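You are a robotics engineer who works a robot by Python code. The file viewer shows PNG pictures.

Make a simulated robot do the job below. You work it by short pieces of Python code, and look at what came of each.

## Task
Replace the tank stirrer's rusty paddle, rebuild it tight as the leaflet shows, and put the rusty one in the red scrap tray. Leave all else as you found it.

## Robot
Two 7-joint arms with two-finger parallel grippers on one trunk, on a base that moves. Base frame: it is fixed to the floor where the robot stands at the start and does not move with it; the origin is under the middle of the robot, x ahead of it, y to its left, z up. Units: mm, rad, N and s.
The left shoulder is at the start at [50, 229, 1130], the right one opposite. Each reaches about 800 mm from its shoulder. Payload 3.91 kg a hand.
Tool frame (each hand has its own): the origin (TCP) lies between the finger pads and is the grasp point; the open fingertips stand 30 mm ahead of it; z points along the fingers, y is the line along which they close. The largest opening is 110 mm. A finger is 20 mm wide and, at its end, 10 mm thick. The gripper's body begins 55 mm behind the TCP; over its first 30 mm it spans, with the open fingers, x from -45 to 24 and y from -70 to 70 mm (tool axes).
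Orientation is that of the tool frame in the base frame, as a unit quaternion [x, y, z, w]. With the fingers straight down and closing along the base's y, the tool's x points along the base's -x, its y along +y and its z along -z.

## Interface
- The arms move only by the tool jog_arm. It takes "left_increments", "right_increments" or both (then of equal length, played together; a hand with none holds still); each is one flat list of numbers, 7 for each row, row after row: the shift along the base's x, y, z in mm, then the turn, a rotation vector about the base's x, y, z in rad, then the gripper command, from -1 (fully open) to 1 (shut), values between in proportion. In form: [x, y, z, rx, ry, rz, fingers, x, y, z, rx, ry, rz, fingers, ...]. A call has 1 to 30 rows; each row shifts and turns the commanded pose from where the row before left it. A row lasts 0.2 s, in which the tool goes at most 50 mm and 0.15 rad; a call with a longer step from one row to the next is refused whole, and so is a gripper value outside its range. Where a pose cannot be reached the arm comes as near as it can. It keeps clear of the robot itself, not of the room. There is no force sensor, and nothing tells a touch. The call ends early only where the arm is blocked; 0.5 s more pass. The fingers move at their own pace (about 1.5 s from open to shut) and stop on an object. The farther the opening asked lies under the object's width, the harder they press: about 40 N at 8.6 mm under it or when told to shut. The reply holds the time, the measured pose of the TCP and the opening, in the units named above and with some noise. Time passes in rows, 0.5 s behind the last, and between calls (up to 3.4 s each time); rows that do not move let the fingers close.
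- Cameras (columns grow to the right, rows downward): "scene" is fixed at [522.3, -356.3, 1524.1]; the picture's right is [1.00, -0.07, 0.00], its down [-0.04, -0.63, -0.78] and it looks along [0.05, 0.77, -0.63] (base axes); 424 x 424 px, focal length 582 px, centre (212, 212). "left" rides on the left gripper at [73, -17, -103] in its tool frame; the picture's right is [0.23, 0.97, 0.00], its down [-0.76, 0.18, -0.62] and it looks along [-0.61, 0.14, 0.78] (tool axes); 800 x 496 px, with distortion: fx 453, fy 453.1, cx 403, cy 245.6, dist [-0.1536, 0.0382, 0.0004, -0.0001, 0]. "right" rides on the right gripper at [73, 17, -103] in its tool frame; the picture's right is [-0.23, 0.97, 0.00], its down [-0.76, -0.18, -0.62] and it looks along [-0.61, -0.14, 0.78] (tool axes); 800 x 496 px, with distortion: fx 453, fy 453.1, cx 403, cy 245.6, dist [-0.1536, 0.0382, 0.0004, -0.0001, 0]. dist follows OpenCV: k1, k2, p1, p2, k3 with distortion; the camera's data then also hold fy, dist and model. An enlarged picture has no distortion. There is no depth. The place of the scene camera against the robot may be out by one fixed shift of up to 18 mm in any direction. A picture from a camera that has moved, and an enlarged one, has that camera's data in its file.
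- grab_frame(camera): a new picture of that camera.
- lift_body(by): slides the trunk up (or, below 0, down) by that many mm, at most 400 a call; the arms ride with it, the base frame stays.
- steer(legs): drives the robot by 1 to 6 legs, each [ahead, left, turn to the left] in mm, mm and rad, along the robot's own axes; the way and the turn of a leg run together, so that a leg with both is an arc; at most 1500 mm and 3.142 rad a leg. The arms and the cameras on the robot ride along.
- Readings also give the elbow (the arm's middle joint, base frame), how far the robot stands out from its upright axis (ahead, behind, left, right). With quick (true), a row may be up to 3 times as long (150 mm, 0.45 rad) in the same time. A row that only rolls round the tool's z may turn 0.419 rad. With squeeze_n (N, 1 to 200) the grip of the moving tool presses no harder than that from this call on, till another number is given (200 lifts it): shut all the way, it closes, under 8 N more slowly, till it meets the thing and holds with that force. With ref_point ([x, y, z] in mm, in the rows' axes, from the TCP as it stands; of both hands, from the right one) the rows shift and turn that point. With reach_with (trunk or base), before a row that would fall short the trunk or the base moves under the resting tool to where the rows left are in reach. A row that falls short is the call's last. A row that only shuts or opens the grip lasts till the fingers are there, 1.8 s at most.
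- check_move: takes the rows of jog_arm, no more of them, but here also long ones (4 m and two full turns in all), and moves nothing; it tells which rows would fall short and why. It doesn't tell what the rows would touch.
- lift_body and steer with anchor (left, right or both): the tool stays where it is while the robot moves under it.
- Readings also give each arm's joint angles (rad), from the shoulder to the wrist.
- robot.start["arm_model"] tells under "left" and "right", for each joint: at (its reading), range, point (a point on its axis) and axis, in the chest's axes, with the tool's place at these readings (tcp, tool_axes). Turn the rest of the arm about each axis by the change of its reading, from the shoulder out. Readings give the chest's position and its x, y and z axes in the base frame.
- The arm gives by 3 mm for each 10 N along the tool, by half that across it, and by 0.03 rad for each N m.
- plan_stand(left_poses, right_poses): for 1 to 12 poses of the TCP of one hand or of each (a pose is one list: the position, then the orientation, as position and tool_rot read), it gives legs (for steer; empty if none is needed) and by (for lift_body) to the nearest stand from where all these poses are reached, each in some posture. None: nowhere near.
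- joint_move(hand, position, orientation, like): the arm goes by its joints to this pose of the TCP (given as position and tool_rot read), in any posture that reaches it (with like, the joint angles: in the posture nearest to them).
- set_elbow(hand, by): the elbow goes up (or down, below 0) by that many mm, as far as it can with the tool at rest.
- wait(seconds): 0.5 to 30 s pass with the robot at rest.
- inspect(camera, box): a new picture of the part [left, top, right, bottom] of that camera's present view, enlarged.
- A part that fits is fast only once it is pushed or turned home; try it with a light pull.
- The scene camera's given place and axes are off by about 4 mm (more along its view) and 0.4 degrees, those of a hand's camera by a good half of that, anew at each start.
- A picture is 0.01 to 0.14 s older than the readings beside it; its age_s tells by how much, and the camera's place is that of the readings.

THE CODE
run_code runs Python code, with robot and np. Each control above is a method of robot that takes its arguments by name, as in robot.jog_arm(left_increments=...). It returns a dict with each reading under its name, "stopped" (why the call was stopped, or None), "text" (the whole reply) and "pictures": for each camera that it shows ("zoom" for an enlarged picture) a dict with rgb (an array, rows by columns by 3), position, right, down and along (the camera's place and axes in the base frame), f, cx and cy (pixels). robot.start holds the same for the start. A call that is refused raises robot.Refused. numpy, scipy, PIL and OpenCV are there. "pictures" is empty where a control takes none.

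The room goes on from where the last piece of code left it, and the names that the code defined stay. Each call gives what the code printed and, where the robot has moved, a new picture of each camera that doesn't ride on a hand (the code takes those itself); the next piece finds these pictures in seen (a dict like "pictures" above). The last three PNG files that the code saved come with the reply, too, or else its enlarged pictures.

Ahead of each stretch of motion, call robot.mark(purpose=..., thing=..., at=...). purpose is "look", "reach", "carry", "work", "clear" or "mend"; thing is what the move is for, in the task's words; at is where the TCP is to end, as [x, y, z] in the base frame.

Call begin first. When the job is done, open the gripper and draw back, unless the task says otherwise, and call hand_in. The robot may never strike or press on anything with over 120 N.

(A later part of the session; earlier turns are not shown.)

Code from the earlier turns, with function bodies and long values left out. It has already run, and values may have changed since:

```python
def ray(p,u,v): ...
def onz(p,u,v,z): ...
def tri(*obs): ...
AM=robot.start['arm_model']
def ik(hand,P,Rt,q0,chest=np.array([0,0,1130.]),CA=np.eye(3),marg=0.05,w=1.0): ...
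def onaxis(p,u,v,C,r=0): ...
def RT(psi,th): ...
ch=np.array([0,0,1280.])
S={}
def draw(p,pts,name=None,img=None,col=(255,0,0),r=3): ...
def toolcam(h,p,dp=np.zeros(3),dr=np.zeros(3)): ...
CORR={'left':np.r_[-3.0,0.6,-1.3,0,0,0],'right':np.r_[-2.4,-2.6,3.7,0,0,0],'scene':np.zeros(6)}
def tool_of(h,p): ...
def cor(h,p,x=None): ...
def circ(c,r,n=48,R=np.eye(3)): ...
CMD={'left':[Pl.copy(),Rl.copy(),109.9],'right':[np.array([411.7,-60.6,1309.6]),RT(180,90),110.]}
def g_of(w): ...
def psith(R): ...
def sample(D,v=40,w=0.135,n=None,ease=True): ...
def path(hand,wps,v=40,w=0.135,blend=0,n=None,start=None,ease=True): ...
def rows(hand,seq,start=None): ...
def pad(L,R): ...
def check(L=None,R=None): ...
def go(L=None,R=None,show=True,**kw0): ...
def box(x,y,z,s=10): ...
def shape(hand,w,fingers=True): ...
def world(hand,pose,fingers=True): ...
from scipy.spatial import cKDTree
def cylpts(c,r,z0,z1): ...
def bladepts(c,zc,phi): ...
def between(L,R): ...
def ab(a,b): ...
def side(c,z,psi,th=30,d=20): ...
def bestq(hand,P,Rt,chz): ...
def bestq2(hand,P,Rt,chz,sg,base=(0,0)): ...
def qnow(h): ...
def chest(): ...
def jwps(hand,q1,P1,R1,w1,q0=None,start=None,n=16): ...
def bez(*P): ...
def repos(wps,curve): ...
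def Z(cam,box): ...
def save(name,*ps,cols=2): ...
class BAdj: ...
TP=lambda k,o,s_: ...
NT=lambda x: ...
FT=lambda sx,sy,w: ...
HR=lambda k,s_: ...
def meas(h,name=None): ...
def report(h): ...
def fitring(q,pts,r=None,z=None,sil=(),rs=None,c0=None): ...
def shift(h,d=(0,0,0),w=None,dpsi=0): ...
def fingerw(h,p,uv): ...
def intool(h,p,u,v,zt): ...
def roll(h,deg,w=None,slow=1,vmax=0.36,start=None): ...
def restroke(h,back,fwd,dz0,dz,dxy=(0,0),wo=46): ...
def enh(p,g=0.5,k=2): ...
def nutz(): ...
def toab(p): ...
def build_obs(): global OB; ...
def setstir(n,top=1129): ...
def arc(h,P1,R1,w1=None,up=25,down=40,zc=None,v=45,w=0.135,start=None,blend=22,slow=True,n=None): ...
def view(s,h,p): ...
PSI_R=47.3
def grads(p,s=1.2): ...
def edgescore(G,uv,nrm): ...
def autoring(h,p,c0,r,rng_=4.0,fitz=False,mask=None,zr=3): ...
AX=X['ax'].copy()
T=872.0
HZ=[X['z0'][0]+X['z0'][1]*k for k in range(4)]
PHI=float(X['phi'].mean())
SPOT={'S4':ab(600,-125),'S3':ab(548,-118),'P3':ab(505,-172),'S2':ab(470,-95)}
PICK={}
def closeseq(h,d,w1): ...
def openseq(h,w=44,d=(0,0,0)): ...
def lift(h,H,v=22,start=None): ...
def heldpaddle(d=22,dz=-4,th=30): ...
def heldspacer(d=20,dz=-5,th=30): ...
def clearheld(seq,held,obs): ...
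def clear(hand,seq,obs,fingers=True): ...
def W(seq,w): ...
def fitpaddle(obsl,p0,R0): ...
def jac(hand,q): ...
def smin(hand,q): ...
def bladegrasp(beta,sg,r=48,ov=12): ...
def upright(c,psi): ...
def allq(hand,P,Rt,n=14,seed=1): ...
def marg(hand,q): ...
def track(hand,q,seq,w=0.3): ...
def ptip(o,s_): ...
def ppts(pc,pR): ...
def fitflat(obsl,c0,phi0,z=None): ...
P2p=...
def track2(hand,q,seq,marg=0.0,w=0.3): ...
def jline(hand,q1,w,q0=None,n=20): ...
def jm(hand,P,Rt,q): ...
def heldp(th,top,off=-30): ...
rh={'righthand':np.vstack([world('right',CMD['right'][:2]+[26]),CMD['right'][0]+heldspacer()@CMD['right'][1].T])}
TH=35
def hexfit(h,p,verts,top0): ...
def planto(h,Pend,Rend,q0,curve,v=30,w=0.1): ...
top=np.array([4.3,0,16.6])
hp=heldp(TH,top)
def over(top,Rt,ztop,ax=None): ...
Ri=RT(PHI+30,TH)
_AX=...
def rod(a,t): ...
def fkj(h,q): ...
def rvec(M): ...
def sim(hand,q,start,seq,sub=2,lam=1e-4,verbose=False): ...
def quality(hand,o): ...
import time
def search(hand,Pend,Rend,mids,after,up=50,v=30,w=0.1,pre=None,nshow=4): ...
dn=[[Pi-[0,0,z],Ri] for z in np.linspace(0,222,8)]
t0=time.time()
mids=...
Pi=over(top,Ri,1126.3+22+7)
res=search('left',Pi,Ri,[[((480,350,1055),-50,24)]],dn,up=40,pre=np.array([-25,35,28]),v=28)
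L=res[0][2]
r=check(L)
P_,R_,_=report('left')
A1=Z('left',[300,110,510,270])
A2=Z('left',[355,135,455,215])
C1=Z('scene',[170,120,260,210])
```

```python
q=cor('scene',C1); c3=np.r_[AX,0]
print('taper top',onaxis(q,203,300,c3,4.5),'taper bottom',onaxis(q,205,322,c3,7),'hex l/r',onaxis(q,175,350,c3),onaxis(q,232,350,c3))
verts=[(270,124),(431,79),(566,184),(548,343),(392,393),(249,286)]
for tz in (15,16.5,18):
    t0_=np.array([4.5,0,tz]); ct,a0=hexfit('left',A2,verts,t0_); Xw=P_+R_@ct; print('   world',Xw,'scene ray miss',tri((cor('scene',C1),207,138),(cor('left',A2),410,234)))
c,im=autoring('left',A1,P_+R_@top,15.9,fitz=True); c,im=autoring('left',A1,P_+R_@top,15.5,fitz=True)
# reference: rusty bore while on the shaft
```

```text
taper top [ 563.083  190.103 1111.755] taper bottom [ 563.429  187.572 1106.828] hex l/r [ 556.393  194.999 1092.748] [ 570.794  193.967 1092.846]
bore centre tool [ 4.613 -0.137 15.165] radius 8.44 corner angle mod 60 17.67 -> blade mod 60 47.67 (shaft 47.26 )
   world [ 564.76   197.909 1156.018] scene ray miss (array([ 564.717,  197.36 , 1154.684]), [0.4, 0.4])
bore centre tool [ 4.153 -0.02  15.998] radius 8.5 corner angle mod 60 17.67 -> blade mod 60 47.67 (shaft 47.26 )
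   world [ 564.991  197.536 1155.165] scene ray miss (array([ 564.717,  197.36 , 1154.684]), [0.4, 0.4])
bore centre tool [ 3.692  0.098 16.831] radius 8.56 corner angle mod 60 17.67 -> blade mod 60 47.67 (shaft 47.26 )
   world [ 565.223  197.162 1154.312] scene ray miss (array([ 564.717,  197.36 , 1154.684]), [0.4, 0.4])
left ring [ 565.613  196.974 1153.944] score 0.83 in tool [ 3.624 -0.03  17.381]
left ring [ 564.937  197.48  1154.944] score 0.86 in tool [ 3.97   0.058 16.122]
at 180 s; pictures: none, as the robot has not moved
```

```python
top=np.array([4.0,0,16.4])
def down(h,H,d=(0,0),v=10,dpsi=0,pre=1):
    a=shift(h,np.r_[d,0],dpsi=dpsi); seq=[a]*pre
    st=[min(3,v),min(7,v)]; en=[min(6,v),2.5]; n=max(0,int(np.ceil((H-sum(st)-sum(en))/v))); sp=np.array(st+[v]*n+en,float); sp*=H/sp.sum()
    return seq+[[a[0]-[0,0,z],a[1],a[2]] for z in np.cumsum(sp)]
go(down('left',20,(-0.9,-3.0),dpsi=-0.2)); P_,R_,_=report('left')
A2=Z('left',[355,135,455,215]); C1=Z('scene',[170,130,260,220])
save('a.png',draw(cor('left',A2),np.vstack([circ(np.r_[AX,1126.3],3.1,12),np.r_[(P_+R_@top)[:2],1126.3]])),C1)
```

```text
t 181.7 left [ 551.1  202.7 1142.6] err [-0.006  0.236  1.301] rot err [-0.002  0.004 -0.003] w 28.4 q [1.292, 1.098, -1.314, 1.857, -1.672, 0.654, -0.017]
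left cam-pose [ 552.332  203.666 1140.974] err [ 1.226  1.201 -0.325] rot [-0.001  0.005  0.   ] psi/th [-42.93  35.17]
at 182 s; pictures: scene, a.png
```

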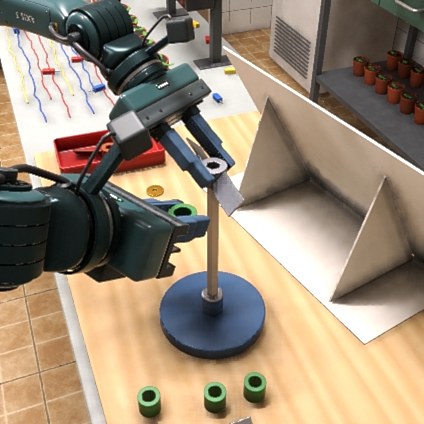

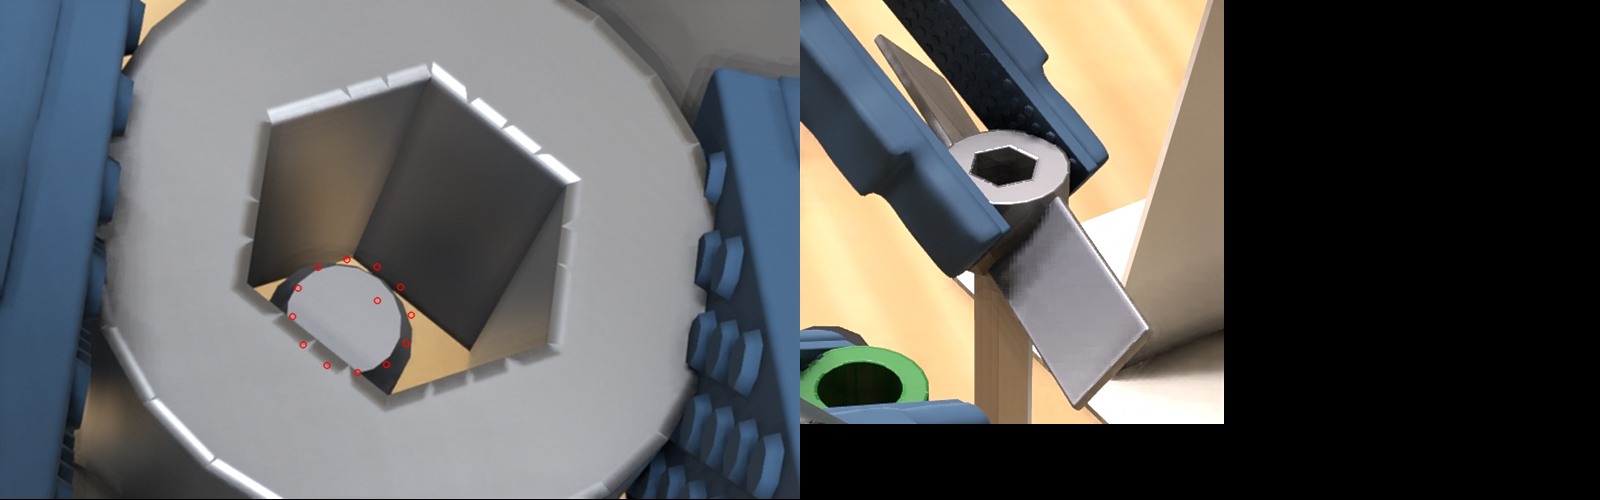

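```python
def offs(h,p,u,v,top,zs=1126.3):
    P_,R_=tool_of(h,p); s=onz(cor(h,p),u,v,zs); b=P_+R_@top; print('stud',s,'bore',b,'move by',(s-b)[:2]); return (s-b)[:2]
d=offs('left',A2,345,320,top)
go(down('left',16,d*0.85,v=5)); P_,R_,_=report('left')
A3=Z('left',[340,110,480,220]); C1=Z('scene',[170,140,260,230]); C2=Z('scene',[150,250,280,380])
save('a.png',draw(cor('left',A3),np.vstack([circ(np.r_[AX,1126.3],3.1,12),np.r_[(P_+R_@top)[:2],1126.3]])),C1,C2)
```

```text
stud [ 563.775  195.011 1126.3  ] bore [ 563.816  192.945 1134.797] move by [-0.041  2.066]
t 183.3 left [ 552.6  205.5 1126.9] err [1.529 1.28  1.601] rot err [-0.002 -0.    -0.002] w 28.4 q [1.258, 1.101, -1.323, 1.852, -1.688, 0.618, -0.03]
left cam-pose [ 551.884  203.551 1126.484] err [ 0.813 -0.67   1.185] rot [-0.001 -0.     0.   ] psi/th [-42.93  34.93]
at 183 s; pictures: scene, a.png
```

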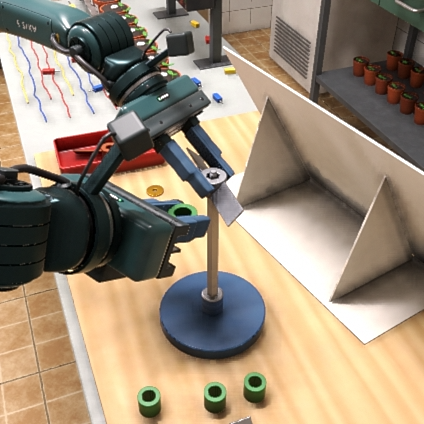

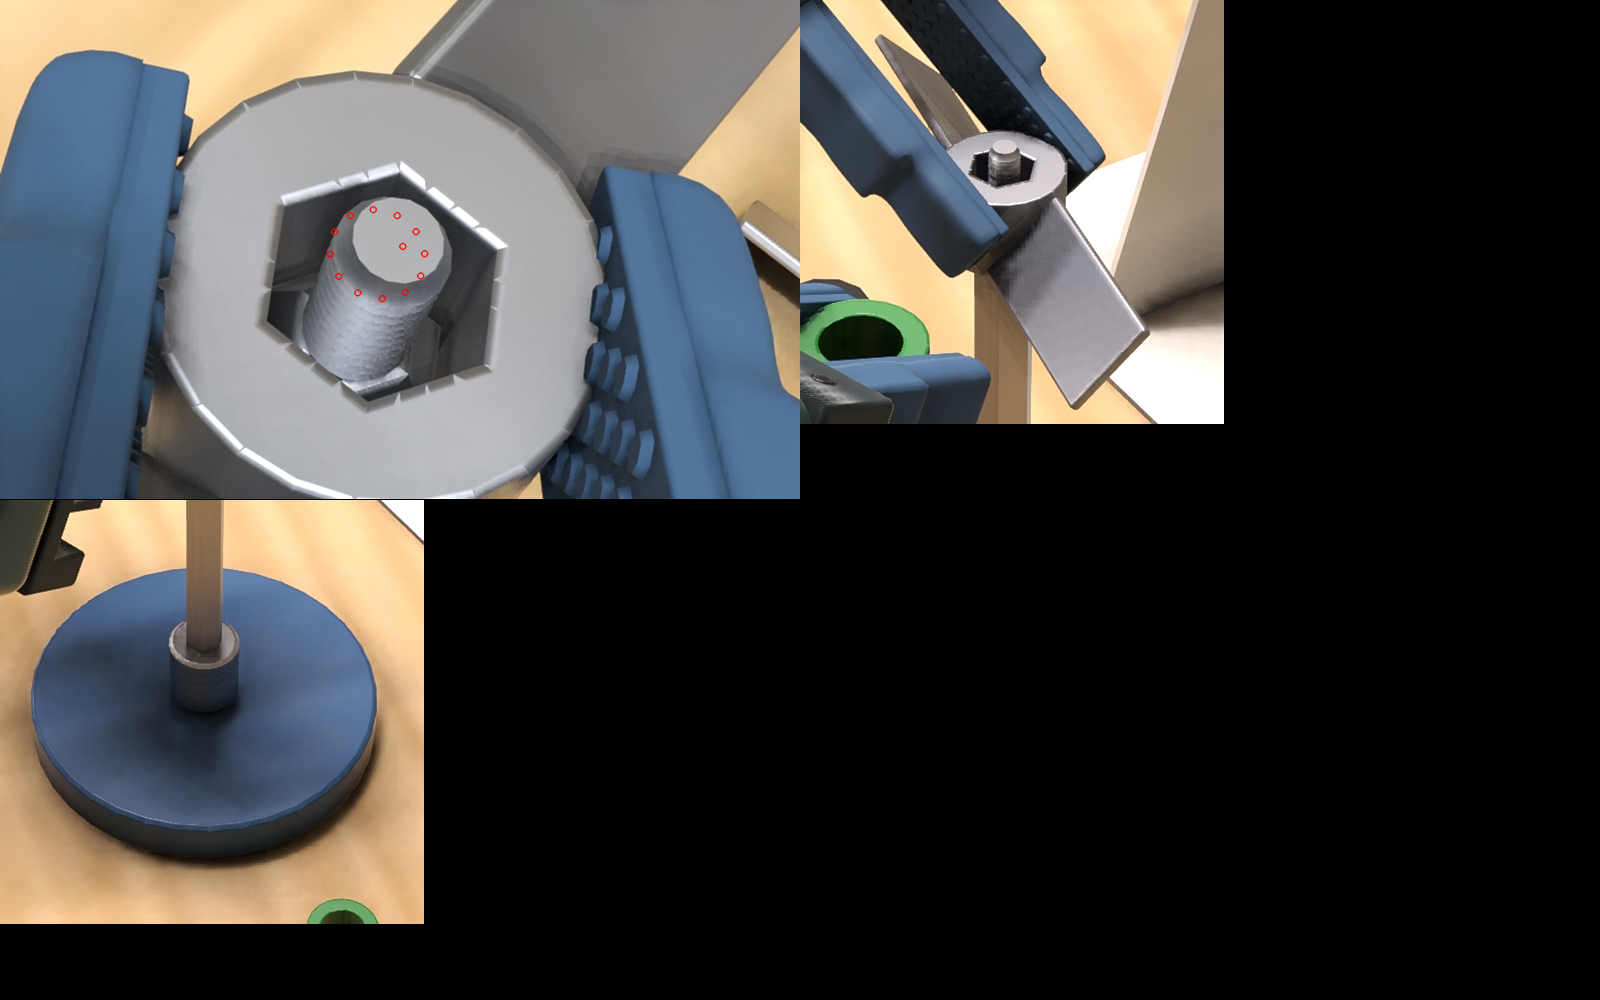

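```python
def topz(h,top): a=CMD[h]; return (a[0]+a[1]@top)[2]
robot.mark(purpose='work',thing='new paddle',at=over(top,Ri,HZ[0]+11).round().tolist())
a=CMD['left']; go([[a[0]-[0,0,z],a[1],0] for z in (5,15,28)])
assert S['left_position'][2]-CMD['left'][0][2]<4.5
go(down('left',topz('left',top)-943.2,v=20,pre=0)); P_,R_,_=report('left')
A3=Z('left',[300,110,510,270]); C2=Z('scene',[165,235,265,335]); save('a.png',A3,enh(C2,0.8))
```

```text
t 184.3 left [ 551.4  205.7 1096.8] err [ 0.329  1.48  -0.499] rot err [-0.003  0.     0.002] w 28.4 q [1.203, 1.093, -1.34, 1.833, -1.717, 0.557, -0.047]
t 186.8 left [552.2 204.3 948.9] err [ 1.129  0.08  -0.43 ] rot err [-0.003  0.     0.002] w 28.4 q [0.958, 0.96, -1.443, 1.593, -1.702, 0.253, -0.269]
left cam-pose [551.113 203.726 950.558] err [ 0.042 -0.495  1.228] rot [-0.005 -0.001 -0.002] psi/th [-43.06  34.77]
at 187 s; pictures: scene, a.png
```

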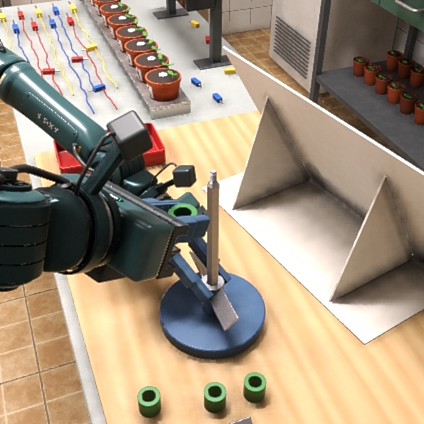

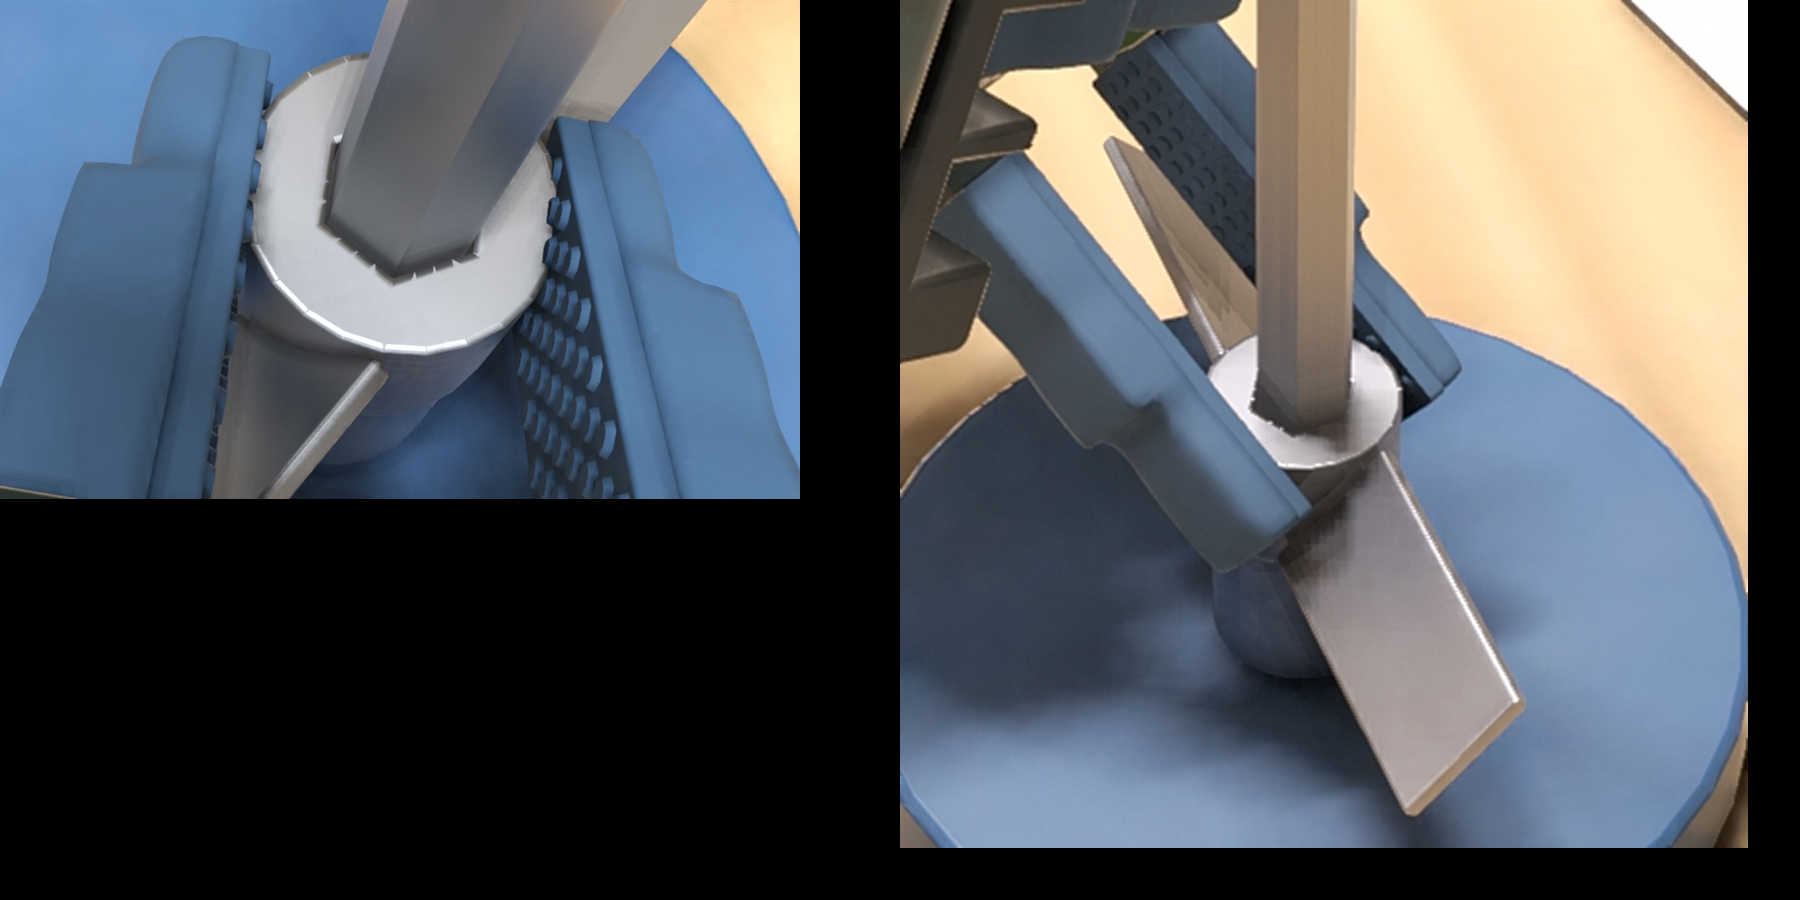

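```python
robot.mark(purpose='clear',thing='new paddle',at=(CMD['left'][0]-50*CMD['left'][1][:,2]).round().tolist())
go(openseq('left',42)[:2]); A4=Z('left',[300,110,510,270]); C3=Z('scene',[165,235,265,335]); B0=Z('right',[280,90,560,264]); save('a.png',A4,C3,B0)
setstir(1,1126)
def search2(hand,first,mids,last,after=[],v=35,w=0.12,wd=44,nshow=3,blend=30):
    a=CMD[hand]; res=[]
    for m in mids:
        wps=list(first)+[(np.array(p,float),RT(ps,th),wd) for p,ps,th in m]+list(last)
        L=path(hand,wps,v=v,w=w,blend=blend); sc=[]
        for dq,lam in ((0,1e-4),(0.12,1e-3),(-0.12,1e-3)):
            q=qnow(hand).copy(); J=fkj(hand,q)[2]; q+=dq*np.linalg.svd(J)[2][-1]
            o=sim(hand,q,a,L+after,lam=lam); mg,stp=quality(hand,o); sc.append((mg,stp,o))
            if mg<0.1: break
        res.append((min(0.4,min(s_[0] for s_ in sc))-max(0,max(s_[1] for s_ in sc)-0.28)-0.008*len(L),m,L,sc))
    res.sort(key=lambda t:-t[0])
    for s_,m,L,sc in res[:nshow]: print(round(s_,2),m,len(L),[(x[0],x[1]) for x in sc],sc[0][2][len(L)-1].round(2),sc[0][2][-1].round(2))
    return res
Pg,Rg=side(P2p,T+16.8,P2p[2]+30,TH,20); Ppre=Pg-12*Rg[:,2]+[0,0,40]; a=CMD['left']
first=[(a[0]-55*a[1][:,2],a[1],44)]; last=[(Ppre,Rg,44),(Pg+[0,0,5],Rg,44)]
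aft=[[Pg+[0,0,z],Rg] for z in (0,50,100)]+[[p[0],p[1]] for p in path('left',[(np.r_[470,300,1165],RT(16,TH),0),(over(top,RT(PHI+90,TH),1155),RT(PHI+90,TH),0),(over(top,RT(PHI+90,TH),991),RT(PHI+90,TH),0)],start=[Pg+[0,0,100],Rg,0])]
mids=[[((x,y,z),ps,th)] for x,y in ((440,350),(460,370),(410,400)) for z in (980,1020) for ps in (-30,-10,10) for th in (20,35)]
res=search2('left',first,mids,last,aft,nshow=5)
for s_,m,L,sc in res[:3]: clear('left',L,{**OB,**rh})
```

```text
t 187.5 left [551.9 204.2 948.4] err [ 0.829 -0.02  -0.93 ] rot err [-0.003  0.     0.002] w 41.7 q [0.956, 0.962, -1.443, 1.595, -1.703, 0.251, -0.267]
-0.42 [((410, 400, 1020), -30, 35)] 16 [(-0.13, 0.44)] [ 1.61  1.56 -2.68  1.98 -0.65 -0.76 -0.81] [ 1.41  0.64 -1.94  1.85  0.3  -1.35 -1.22]
-0.47 [((460, 370, 980), -10, 20)] 14 [(-0.25, 0.39)] [-0.78  0.81  0.28  1.98 -3.1   0.46  0.93] [-1.36  2.74  0.68  1.85 -2.65  1.19  2.33]
-0.53 [((410, 400, 980), -10, 20)] 14 [(-0.22, 0.48)] [-0.78  0.79  0.28  1.98 -3.07  0.46  0.89] [-1.35  2.75  0.67  1.85 -2.65  1.18  2.34]
-0.57 [((440, 350, 980), -10, 20)] 14 [(-0.33, 0.41)] [-0.8   0.85  0.26  1.98 -3.16  0.46  1.03] [-1.39  2.7   0.74  1.85 -2.67  1.21  2.27]
-0.59 [((460, 370, 1020), -10, 20)] 14 [(-0.37, 0.39)] [-0.82  0.89  0.24  1.98 -3.22  0.46  1.13] [-1.43  2.66  0.8   1.85 -2.69  1.24  2.22]
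left 16 {'tray': (23.5, 15), 'stir': (4.8, 0), 'P4': (28.4, 15), 'table': (7.9, 15), 'P2': (6.0, 15), 'minz': 879.9}
left 14 {'tray': (23.5, 13), 'stir': (4.8, 0), 'P4': (28.4, 13), 'table': (7.9, 13), 'P2': (6.0, 13), 'minz': 879.9}
left 14 {'tray': (23.5, 13), 'stir': (4.8, 0), 'P4': (28.4, 13), 'table': (7.9, 13), 'P2': (6.0, 13), 'minz': 879.9}
at 188 s; pictures: scene, a.png
```

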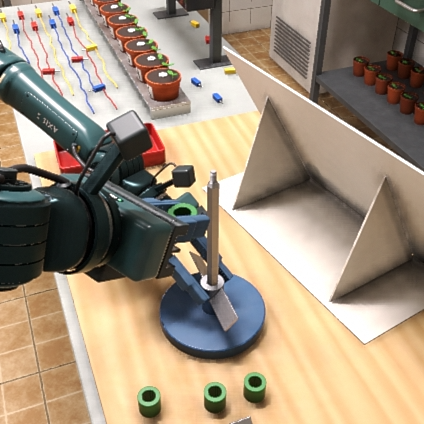

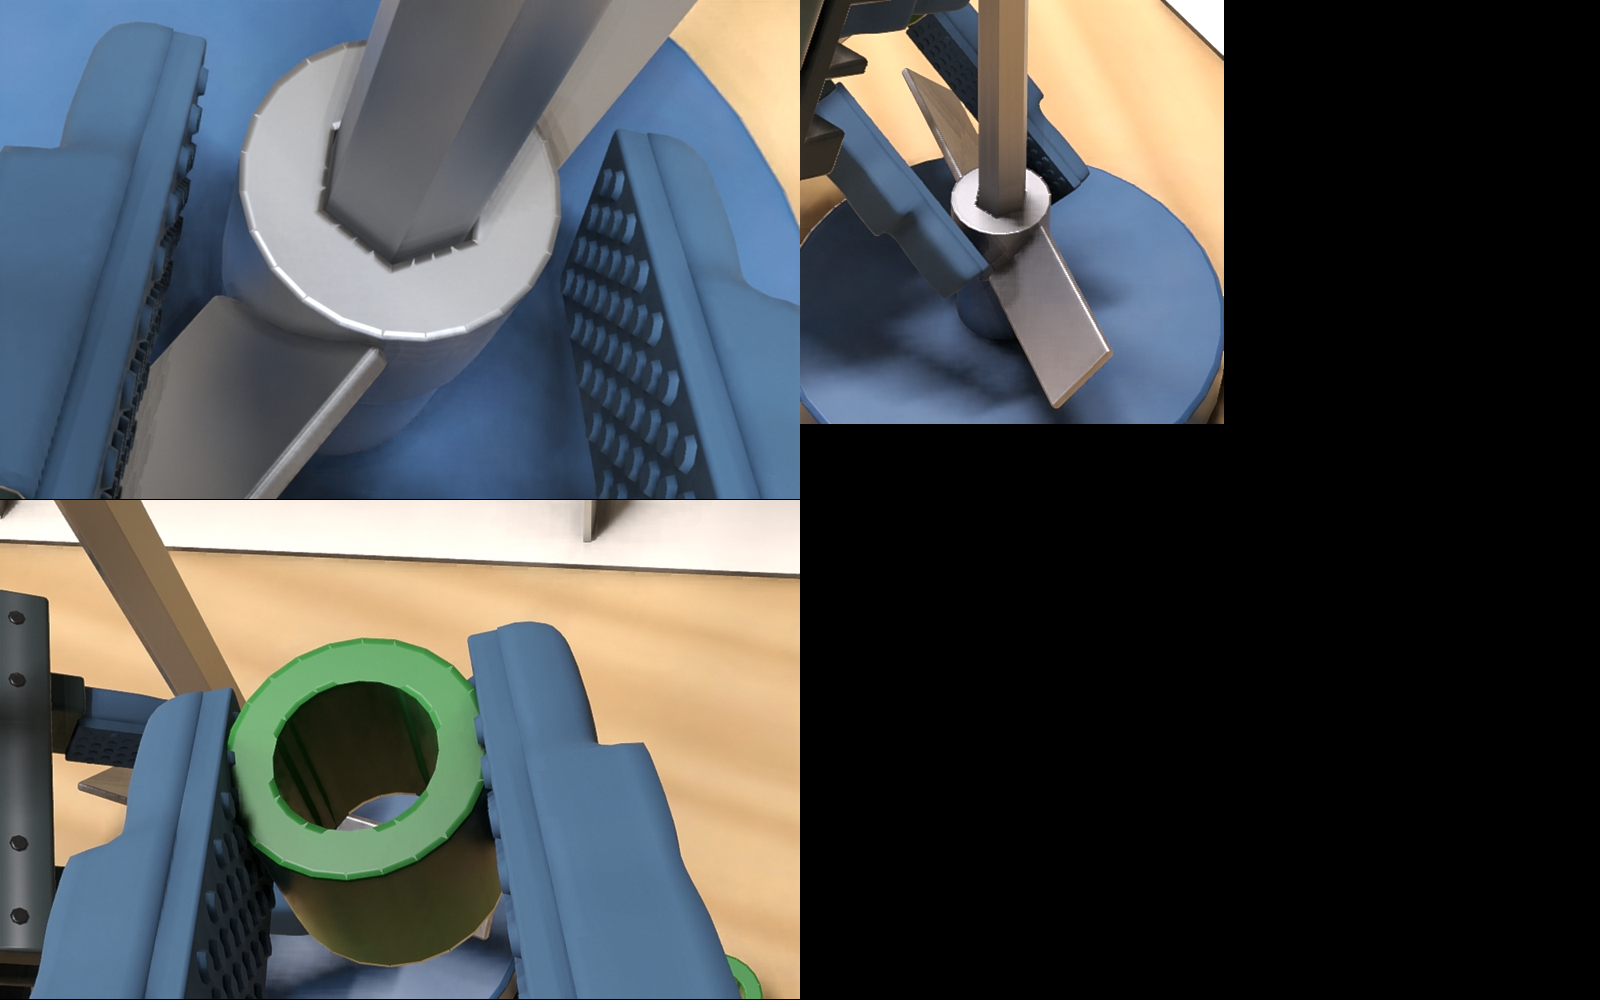

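```python
Ppre=Pg-15*Rg[:,2]+[0,0,55]
Lb=path('left',[(a[0]-55*a[1][:,2],a[1],44),(a[0]-105*a[1][:,2]+[0,0,12],a[1],44)],v=26,blend=15); ob_=sim('left',qnow('left'),a,Lb); print(ob_[-1])
for q0 in ([0.9,1.6,-1.8,2.0,-0.5,-0.8,-0.9],[0.6,1.6,-1.5,2.0,-0.5,-0.8,-0.9],[0.3,1.6,-1.2,2.0,-0.4,-0.8,-1.1]):
    q1,ep,er=ik('left',Ppre,Rg,np.array(q0),ch,w=0.1); js=jline('left',q1,44,ob_[-1]); o=sim('left',q1,[Ppre,Rg],[[Pg,Rg]]+aft); print(q1.round(2),quality('left',o),o[0].round(2),o[-1].round(2)); clear('left',Lb+js,{**OB,**rh})
    Lj=path('left',[(p[0],p[1],44) for p in js[1:]],start=Lb[-1],v=30,w=0.1); o=sim('left',ob_[-1],Lb[-1],Lj); print('   as rows',quality('left',o),o[-1].round(2))
```

```text
[ 0.993  1.307 -1.401  1.917 -1.559  0.313 -0.34 ]
[ 0.85  1.75 -1.81  2.17 -0.53 -0.7  -0.97] (0.09, 0.19) [ 0.83  1.55 -1.9   1.96 -0.66 -0.76 -0.8 ] [ 1.02  0.68 -1.45  1.85  0.13 -1.42 -1.54]
left 27 {'tray': (45.6, 26), 'stir': (3.9, 0), 'P4': (51.2, 25), 'P2': (45.2, 26), 'minz': 930.6}
   as rows (0.35, 0.26) [ 0.91  1.76 -1.86  2.17 -0.52 -0.69 -0.99]
[ 0.55  1.75 -1.55  2.17 -0.56 -0.73 -0.9 ] (0.09, 0.2) [ 0.53  1.55 -1.6   1.96 -0.66 -0.76 -0.81] [ 0.84  0.65 -1.23  1.85  0.04 -1.43 -1.69]
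left 27 {'tray': (45.6, 26), 'stir': (3.9, 0), 'P4': (50.0, 25), 'P2': (45.2, 26), 'minz': 930.6}
   as rows (0.35, 0.23) [ 0.86  1.75 -1.82  2.17 -0.53 -0.7  -0.97]
[ 0.28  1.75 -1.31  2.17 -0.58 -0.75 -0.84] (0.09, 0.21) [ 0.26  1.55 -1.33  1.96 -0.66 -0.76 -0.81] [ 0.7   0.6  -1.05  1.85 -0.03 -1.43 -1.82]
left 27 {'tray': (45.6, 26), 'stir': (3.9, 0), 'P4': (49.5, 25), 'P2': (45.2, 26), 'minz': 930.6}
   as rows (0.35, 0.13) [ 0.74  1.75 -1.71  2.17 -0.54 -0.71 -0.94]
at 188 s; pictures: none, as the robot has not moved
```

```python
q1,ep,er=ik('left',Ppre,Rg,np.array([0.3,1.6,-1.2,2.0,-0.4,-0.8,-1.1]),ch,w=0.1); js=jline('left',q1,44,ob_[-1])
off0=Lb[-1][0]-js[0][0]
L=path('left',[(a[0]-55*a[1][:,2],a[1],44),(Lb[-1][0],a[1],44)]+[(p[0],p[1],44) for p in js[1:-1]]+[(Ppre,Rg,44),(Pg+[0,0,6],Rg,44)],v=30,w=0.11,blend=15)+[[Pg+[0,0,2],Rg,44],[Pg,Rg,44]]
o=sim('left',qnow('left'),a,L); print(len(L),quality('left',o),o[-1].round(2))
AXR=np.array([564.3,194.3]); stop=np.array([5.6,-0.2,16.0]); b=CMD['right']; Rs=RT(PSI_R,30)
Ph_=over(stop,Rs,1126.3+26+12,AXR)
R=[list(b)]*6+path('right',[(Ph_,Rs,0)],v=22); R+=[R[-1]]+down('right',1,v=1)[:0]+[[Ph_-[0,0,z],Rs,0] for z in (4,10,16,21,24)]
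clear('left',L,OB); between(L,W(R,25)); r=check(L,R); assert 'every row' in r['text']
robot.mark(purpose='carry',thing='lowest spacer',at=over(stop,Rs,HZ[0]+37,AXR).round().tolist())
go(L,R); report('left'); P_,R_,_=report('right')
A1=Z('left',[250,90,530,264]); c,im=autoring('left',A1,np.r_[P2p[:2],T+21.8],15.9)
B1=Z('right',[340,125,470,225]); save('a.png',im,draw(cor('right',B1),np.vstack([circ(np.r_[AX,1126.3],3.1,12),np.r_[(P_+R_@stop)[:2],1126.3],circ(P_+R_@stop,14,24)])))
```

```text
20 (0.35, 0.22) [ 0.78  1.55 -1.85  1.96 -0.66 -0.76 -0.8 ]
left 20 {'tray': (23.4, 18), 'stir': (3.7, 0), 'P4': (26.5, 19), 'table': (3.0, 19), 'P2': (6.0, 19), 'minz': 874.9}
between hands 134.9 0
every row is in reach
t 191.8 left [347.1 477.1 898.4] err [-0.413  0.218 -1.872] rot err [-0.004  0.002  0.   ] w 43.5 q [0.532, 1.548, -1.609, 1.957, -0.667, -0.757, -0.799]
t 191.8 right [ 554.   182.5 1144.4] err [0.849 0.577 0.95 ] rot err [0.002 0.003 0.001] w 25.0 q [1.965, -0.117, -2.224, 1.41, 0.6, -0.335, -1.377]
left cam-pose [348.816 477.554 898.258] err [ 1.304  0.672 -2.013] rot [-0.003  0.002 -0.001] psi/th [14.72 35.13]
right cam-pose [ 554.947  182.667 1143.411] err [ 1.795  0.744 -0.039] rot [0.002 0.002 0.001] psi/th [47.35 30.02]
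left ring [363.202 480.723 893.8  ] score 0.85 in tool [ 4.824  0.581 14.603]
at 192 s; pictures: scene, a.png
```

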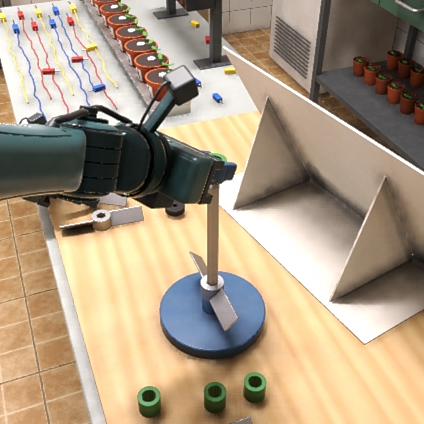

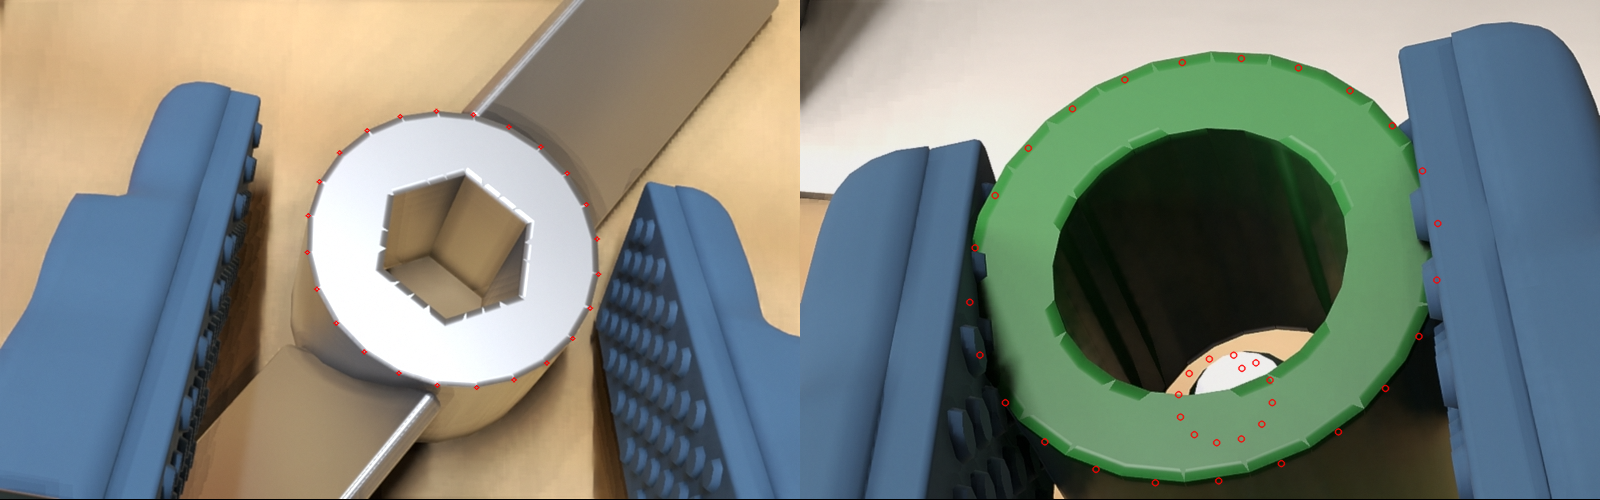

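```python
d=offs('right',B1,438,395,stop)
dl=CMD['left'][1]@np.array([0,0.6,0])+[0,0,0.8]
go(closeseq('left',dl,32),down('right',24,d*0.8,v=6))
e=S['right_position'][2]-CMD['right'][0][2]; print('z err',e); assert e<4
robot.mark(purpose='work',thing='lowest spacer',at=over(stop,Rs,HZ[0]+37,AXR).round().tolist())
go(R=down('right',topz('right',stop)-(HZ[0]+36.8),v=22,pre=0)); report('right')
B2=Z('right',[280,90,560,264]); A2=Z('left',[300,110,510,270]); C1=Z('scene',[165,215,265,315]); save('a.png',B2,A2,C1)
```

```text
stud [ 564.475  193.999 1126.3  ] bore [ 566.077  195.059 1140.257] move by [-1.602 -1.059]
t 193.6 left [348.8 476.4 900.5] err [ 1.134  0.098 -0.572] rot err [-0.004  0.002  0.   ] w 28.7 q [0.534, 1.552, -1.606, 1.965, -0.66, -0.757, -0.808]
t 193.6 right [ 551.6  181.1 1120.5] err [-0.27   0.024  1.05 ] rot err [0.003 0.003 0.004] w 25.0 q [1.887, -0.099, -2.203, 1.405, 0.515, -0.367, -1.368]
z err 1.0497422611929323
t 195.9 right [550.7 182.1 972.1] err [-1.17   1.024 -0.584] rot err [0.001 0.003 0.002] w 25.0 q [1.429, -0.112, -2.147, 1.166, 0.106, -0.398, -1.339]
right cam-pose [552.401 181.805 972.279] err [ 0.531  0.73  -0.405] rot [0.002 0.    0.001] psi/th [47.35 29.92]
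at 196 s; pictures: scene, a.png
```

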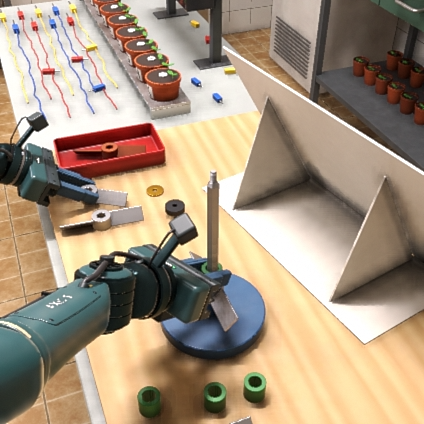

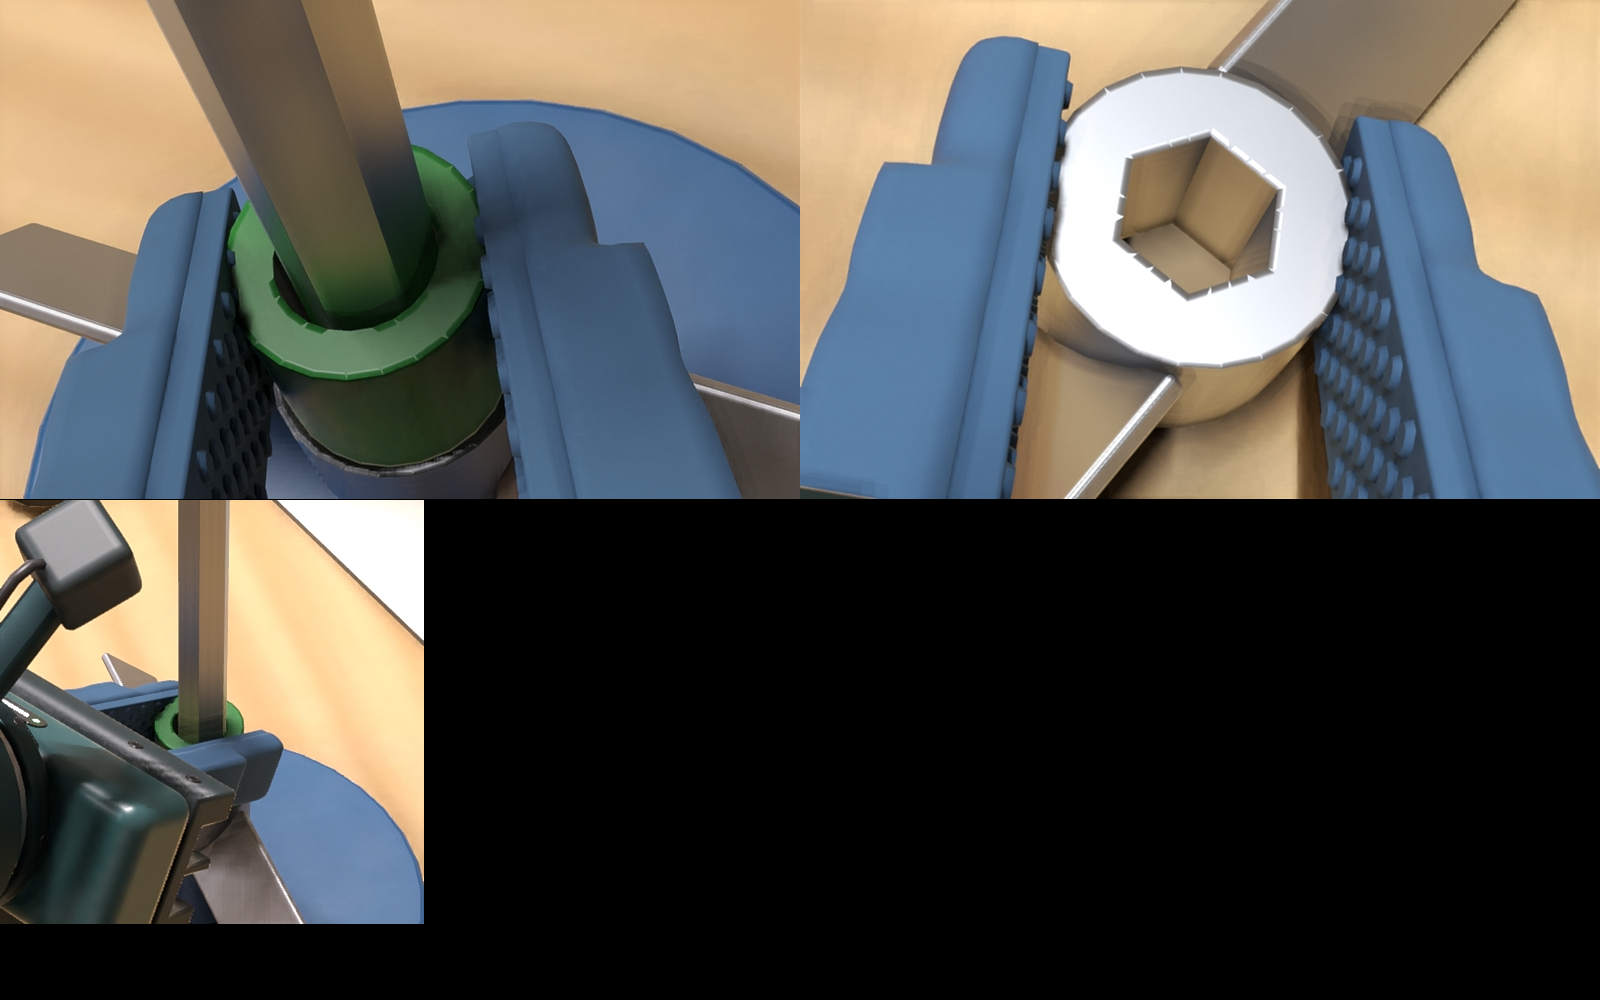

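```python
verts=[(329,160),(411,138),(476,191),(469,269),(389,294),(321,237)]
def bore(h,p,verts,R0=8.5):
    q=toolcam(h,p,CORR[h][:3],CORR[h][3:]); P_,R_=tool_of(h,p); nz=R_.T@[0,0,1.]
    def f(hh):
        pts=np.array([R_@(o+d*(hh-o@nz)/(d@nz)) for o,d in (ray(q,u,v) for u,v in verts)]); return pts
    p1=f(-6.); c=p1.mean(0); r1=np.linalg.norm(p1-c,axis=1).mean(); an=np.degrees(np.arctan2(p1[:,1]-c[1],p1[:,0]-c[0])); a0=np.degrees(np.angle(np.exp(6j*np.radians(an)).mean()))/6
    print('at -6:',R_.T@c,'r',r1.round(2),'blade - heading',round((a0+30-psith(R_)[0]+60)%60-60,2)); return R_.T@c
top=bore('left',A2,verts); hp=heldp(TH,top); print(S['left_position'][2]-893.8)
OB.pop('P2'); OB['stir']=np.vstack([OB['stir'],cylpts(AX,14,944,970)])
robot.mark(purpose='clear',thing='lowest spacer',at=CMD['right'][0].round().tolist())
go(R=openseq('right',42)[:2])
def topick(name,w=44,back=60,mid=None):
    b=CMD['right']; Pp,Rp=PICK[name]; Pp=Pp+[0,0,0.3]
    wps=[(b[0]-back*b[1][:,2],b[1],w)]+([mid] if mid else [])+[(Pp-35*Rp[:,2]+[0,0,30],Rp,w),(Pp-5*Rp[:,2]+[0,0,3],Rp,w)]
    return path('right',wps,v=36,blend=25)+[[Pp-1.5*Rp[:,2]+[0,0,1],Rp,w],[Pp,Rp,w]]
R=topick('S2')
Ri=RT(PHI+90,TH); Pi=over(top,Ri,1126.3+22+12); a=CMD['left']
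L=path('left',[(a[0]+[0,0,55],a[1],0),(np.array([490,370,1080.]),RT(14,TH),0),(Pi+[-8,55,8],Ri,0),(Pi,Ri,0)],v=32,blend=35); L+=[[Pi,Ri,0]]+[[Pi-[0,0,z],Ri,0] for z in (4,10,16,22,25)]
dn=[[Pi-[0,0,z],Ri] for z in np.linspace(25,170,6)]
o=sim('left',qnow('left'),a,L+dn); print(len(L),quality('left',o),o[len(L)-1].round(2),o[-1].round(2))
o=sim('right',qnow('right'),CMD['right'],R); print(len(R),quality('right',o),o[-1].round(2))
clear('left',W(L,29)[:-5],OB); clearheld(L[:-5],hp,{k:OB[k] for k in('stir','board','P4','nut','tray')}); clear('right',R,OB); between(W(L,29),R); between([[p[0],p[1],29] for p in dn],[R[-1]]); r=check(L,R)
```

```text
at -6: [ 3.011 -0.285 14.747] r 8.4 blade - heading -29.88
6.7000000000000455
t 196.6 right [550.7 182.1 972. ] err [-1.17   1.024 -0.684] rot err [0.001 0.003 0.002] w 41.9 q [1.429, -0.112, -2.147, 1.166, 0.106, -0.398, -1.339]
23 (0.3, 0.16) [ 1.16  0.69 -1.19  2.    0.37 -1.66 -1.79] [ 0.93  0.67 -1.35  1.84  0.09 -1.42 -1.61]
10 (0.34, 0.2) [ 1.24  0.13 -2.19  1.66 -0.08 -1.18 -1.1 ]
left 18 {'tray': (31.9, 0), 'stir': (16.9, 15), 'P4': (34.3, 0), 'table': (18.9, 0), 'minz': 890.9}
held {'stir': (13.9, 15), 'board': (100.3, 12), 'P4': (27.7, 0), 'nut': (72.7, 0), 'tray': (27.8, 0)}
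right 10 {'stir': (7.5, 0), 'S3': (49.9, 9), 'P3': (30.9, 9), 'S2': (7.6, 7), 'minz': 876.9}
between hands 138.0 22
between hands 46.2 5
every row is in reach
at 197 s; pictures: scene
```

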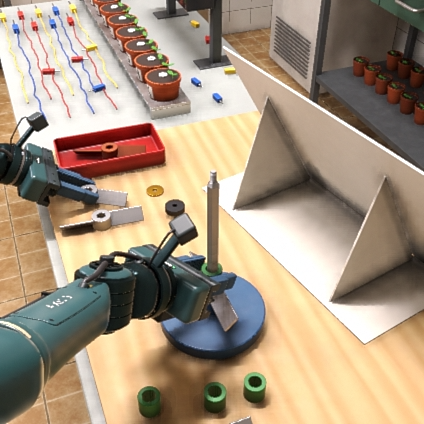

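```python
top=np.array([2.7,-0.2,15.5]); Pi=over(top,Ri,1126.3+22+4)
L=path('left',[(a[0]+[0,0,55],a[1],0),(np.array([490,370,1090.]),RT(14,TH),0),(Pi+[-6,50,22],Ri,0),(Pi+[0,0,12],Ri,0)],v=32,blend=30)+[[Pi+[0,0,5],Ri,0],[Pi,Ri,0]]
print([ round(float(cKDTree(OB['stir']).query(p[0]+hp@p[1].T)[0].min()),1) for p in L[-7:]]); r=check(L,R); assert 'every row' in r['text']
robot.mark(purpose='carry',thing='second paddle',at=over(top,Ri,HZ[1]+11).round().tolist())
go(L,R); P_,R_,_=report('left')
A2=Z('left',[355,140,455,220]); C1=Z('scene',[170,120,260,210]); B1=Z('right',[280,90,560,264]); c,im=autoring('right',B1,np.r_[SPOT['S2'],T+25.3],14)
print('bore by left cam',P_+R_@top)
save('a.png',draw(cor('left',A2),np.vstack([circ(np.r_[AX,1126.3],3.1,12),np.r_[(P_+R_@top)[:2],1126.3]])),draw(cor('scene',C1),circ(np.r_[AX,(P_+R_@top)[2]],16,16),r=2),im)
```

```text
[67.5, 51.9, 30.8, 19.2, 20.5, 15.3, 12.6]
every row is in reach
t 200.9 left [ 550.2  189.6 1158.3] err [-0.061 -0.544 -0.679] rot err [-0.002 -0.001  0.003] w 28.7 q [1.197, 0.691, -1.175, 2.002, 0.4, -1.679, -1.796]
t 200.9 right [461.   47.7 900.9] err [0.861 0.714 0.3  ] rot err [0.004 0.002 0.002] w 44.0 q [1.218, 0.143, -2.168, 1.655, -0.093, -1.175, -1.121]
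left cam-pose [ 550.565  190.337 1159.321] err [0.305 0.193 0.342] rot [-0.003 -0.002  0.001] psi/th [17.34 34.94]
right ring [478.868  52.453 897.3  ] score 0.92 in tool [ 6.073  0.479 17.018]
bore by left cam [ 564.117  194.758 1152.657]
at 201 s; pictures: scene, a.png
```

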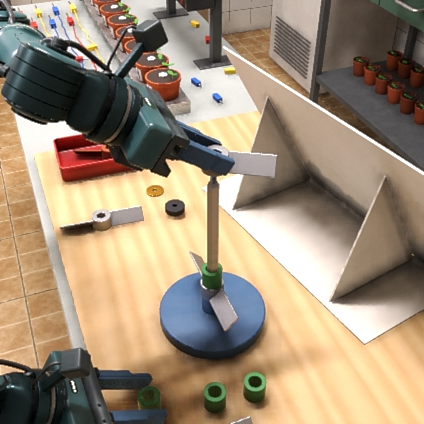

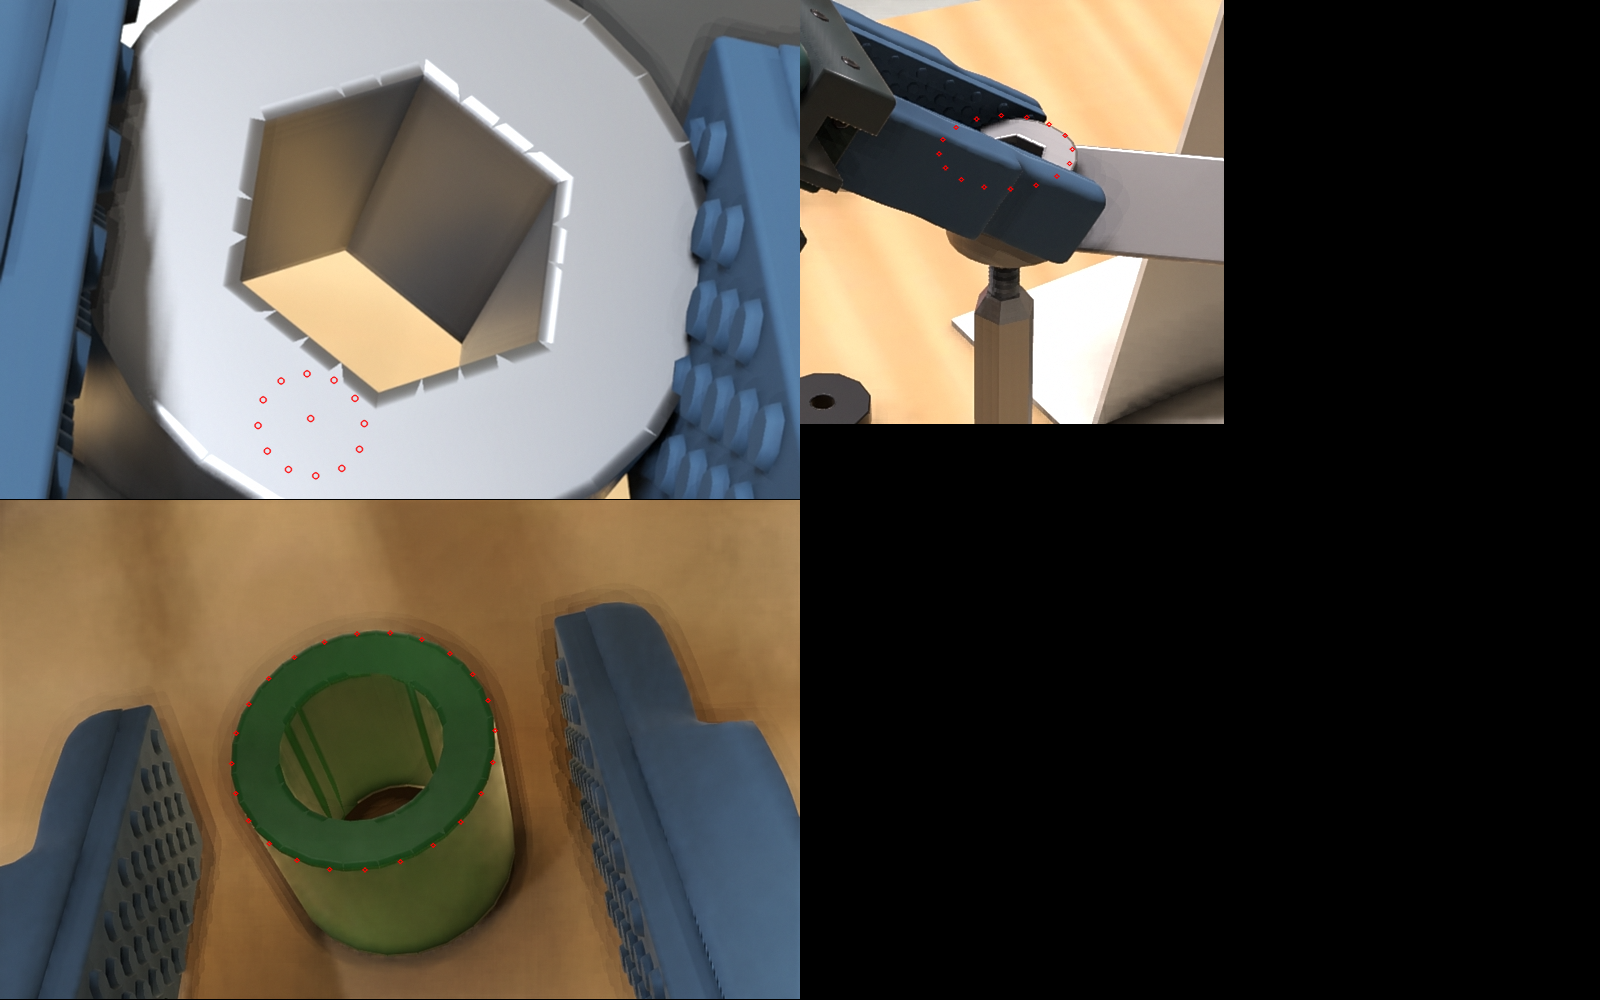

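```python
dr=CMD['right'][1]@np.array([0,0.6,0])
go(down('left',18.5,(-0.7,0),v=6,pre=0),closeseq('right',dr,31)); P_,R_,_=report('left')
A2=Z('left',[355,140,455,220]); B1=Z('right',[280,90,560,264]); c,im=autoring('right',B1,np.r_[SPOT['S2'],T+25.3],14)
save('a.png',draw(cor('left',A2),np.vstack([circ(np.r_[AX,1126.3],3.1,12),np.r_[(P_+R_@top)[:2],1126.3]])),im)
```

```text
t 202.2 left [ 551.1  190.4 1140. ] err [ 1.539  0.256 -0.479] rot err [-0.003 -0.002  0.005] w 28.7 q [1.162, 0.696, -1.199, 1.998, 0.361, -1.651, -1.773]
t 202.2 right [460.8  46.  899.9] err [ 0.456 -0.422 -0.7  ] rot err [ 0.003 -0.     0.   ] w 25.5 q [1.218, 0.145, -2.168, 1.656, -0.093, -1.175, -1.121]
left cam-pose [ 551.586  191.219 1140.568] err [2.025 1.075 0.09 ] rot [-0.003 -0.003  0.002] psi/th [17.35 34.89]
right ring [479.496  52.709 897.3  ] score 0.78 in tool [ 6.075 -0.101 17.802]
at 202 s; pictures: scene, a.png
```

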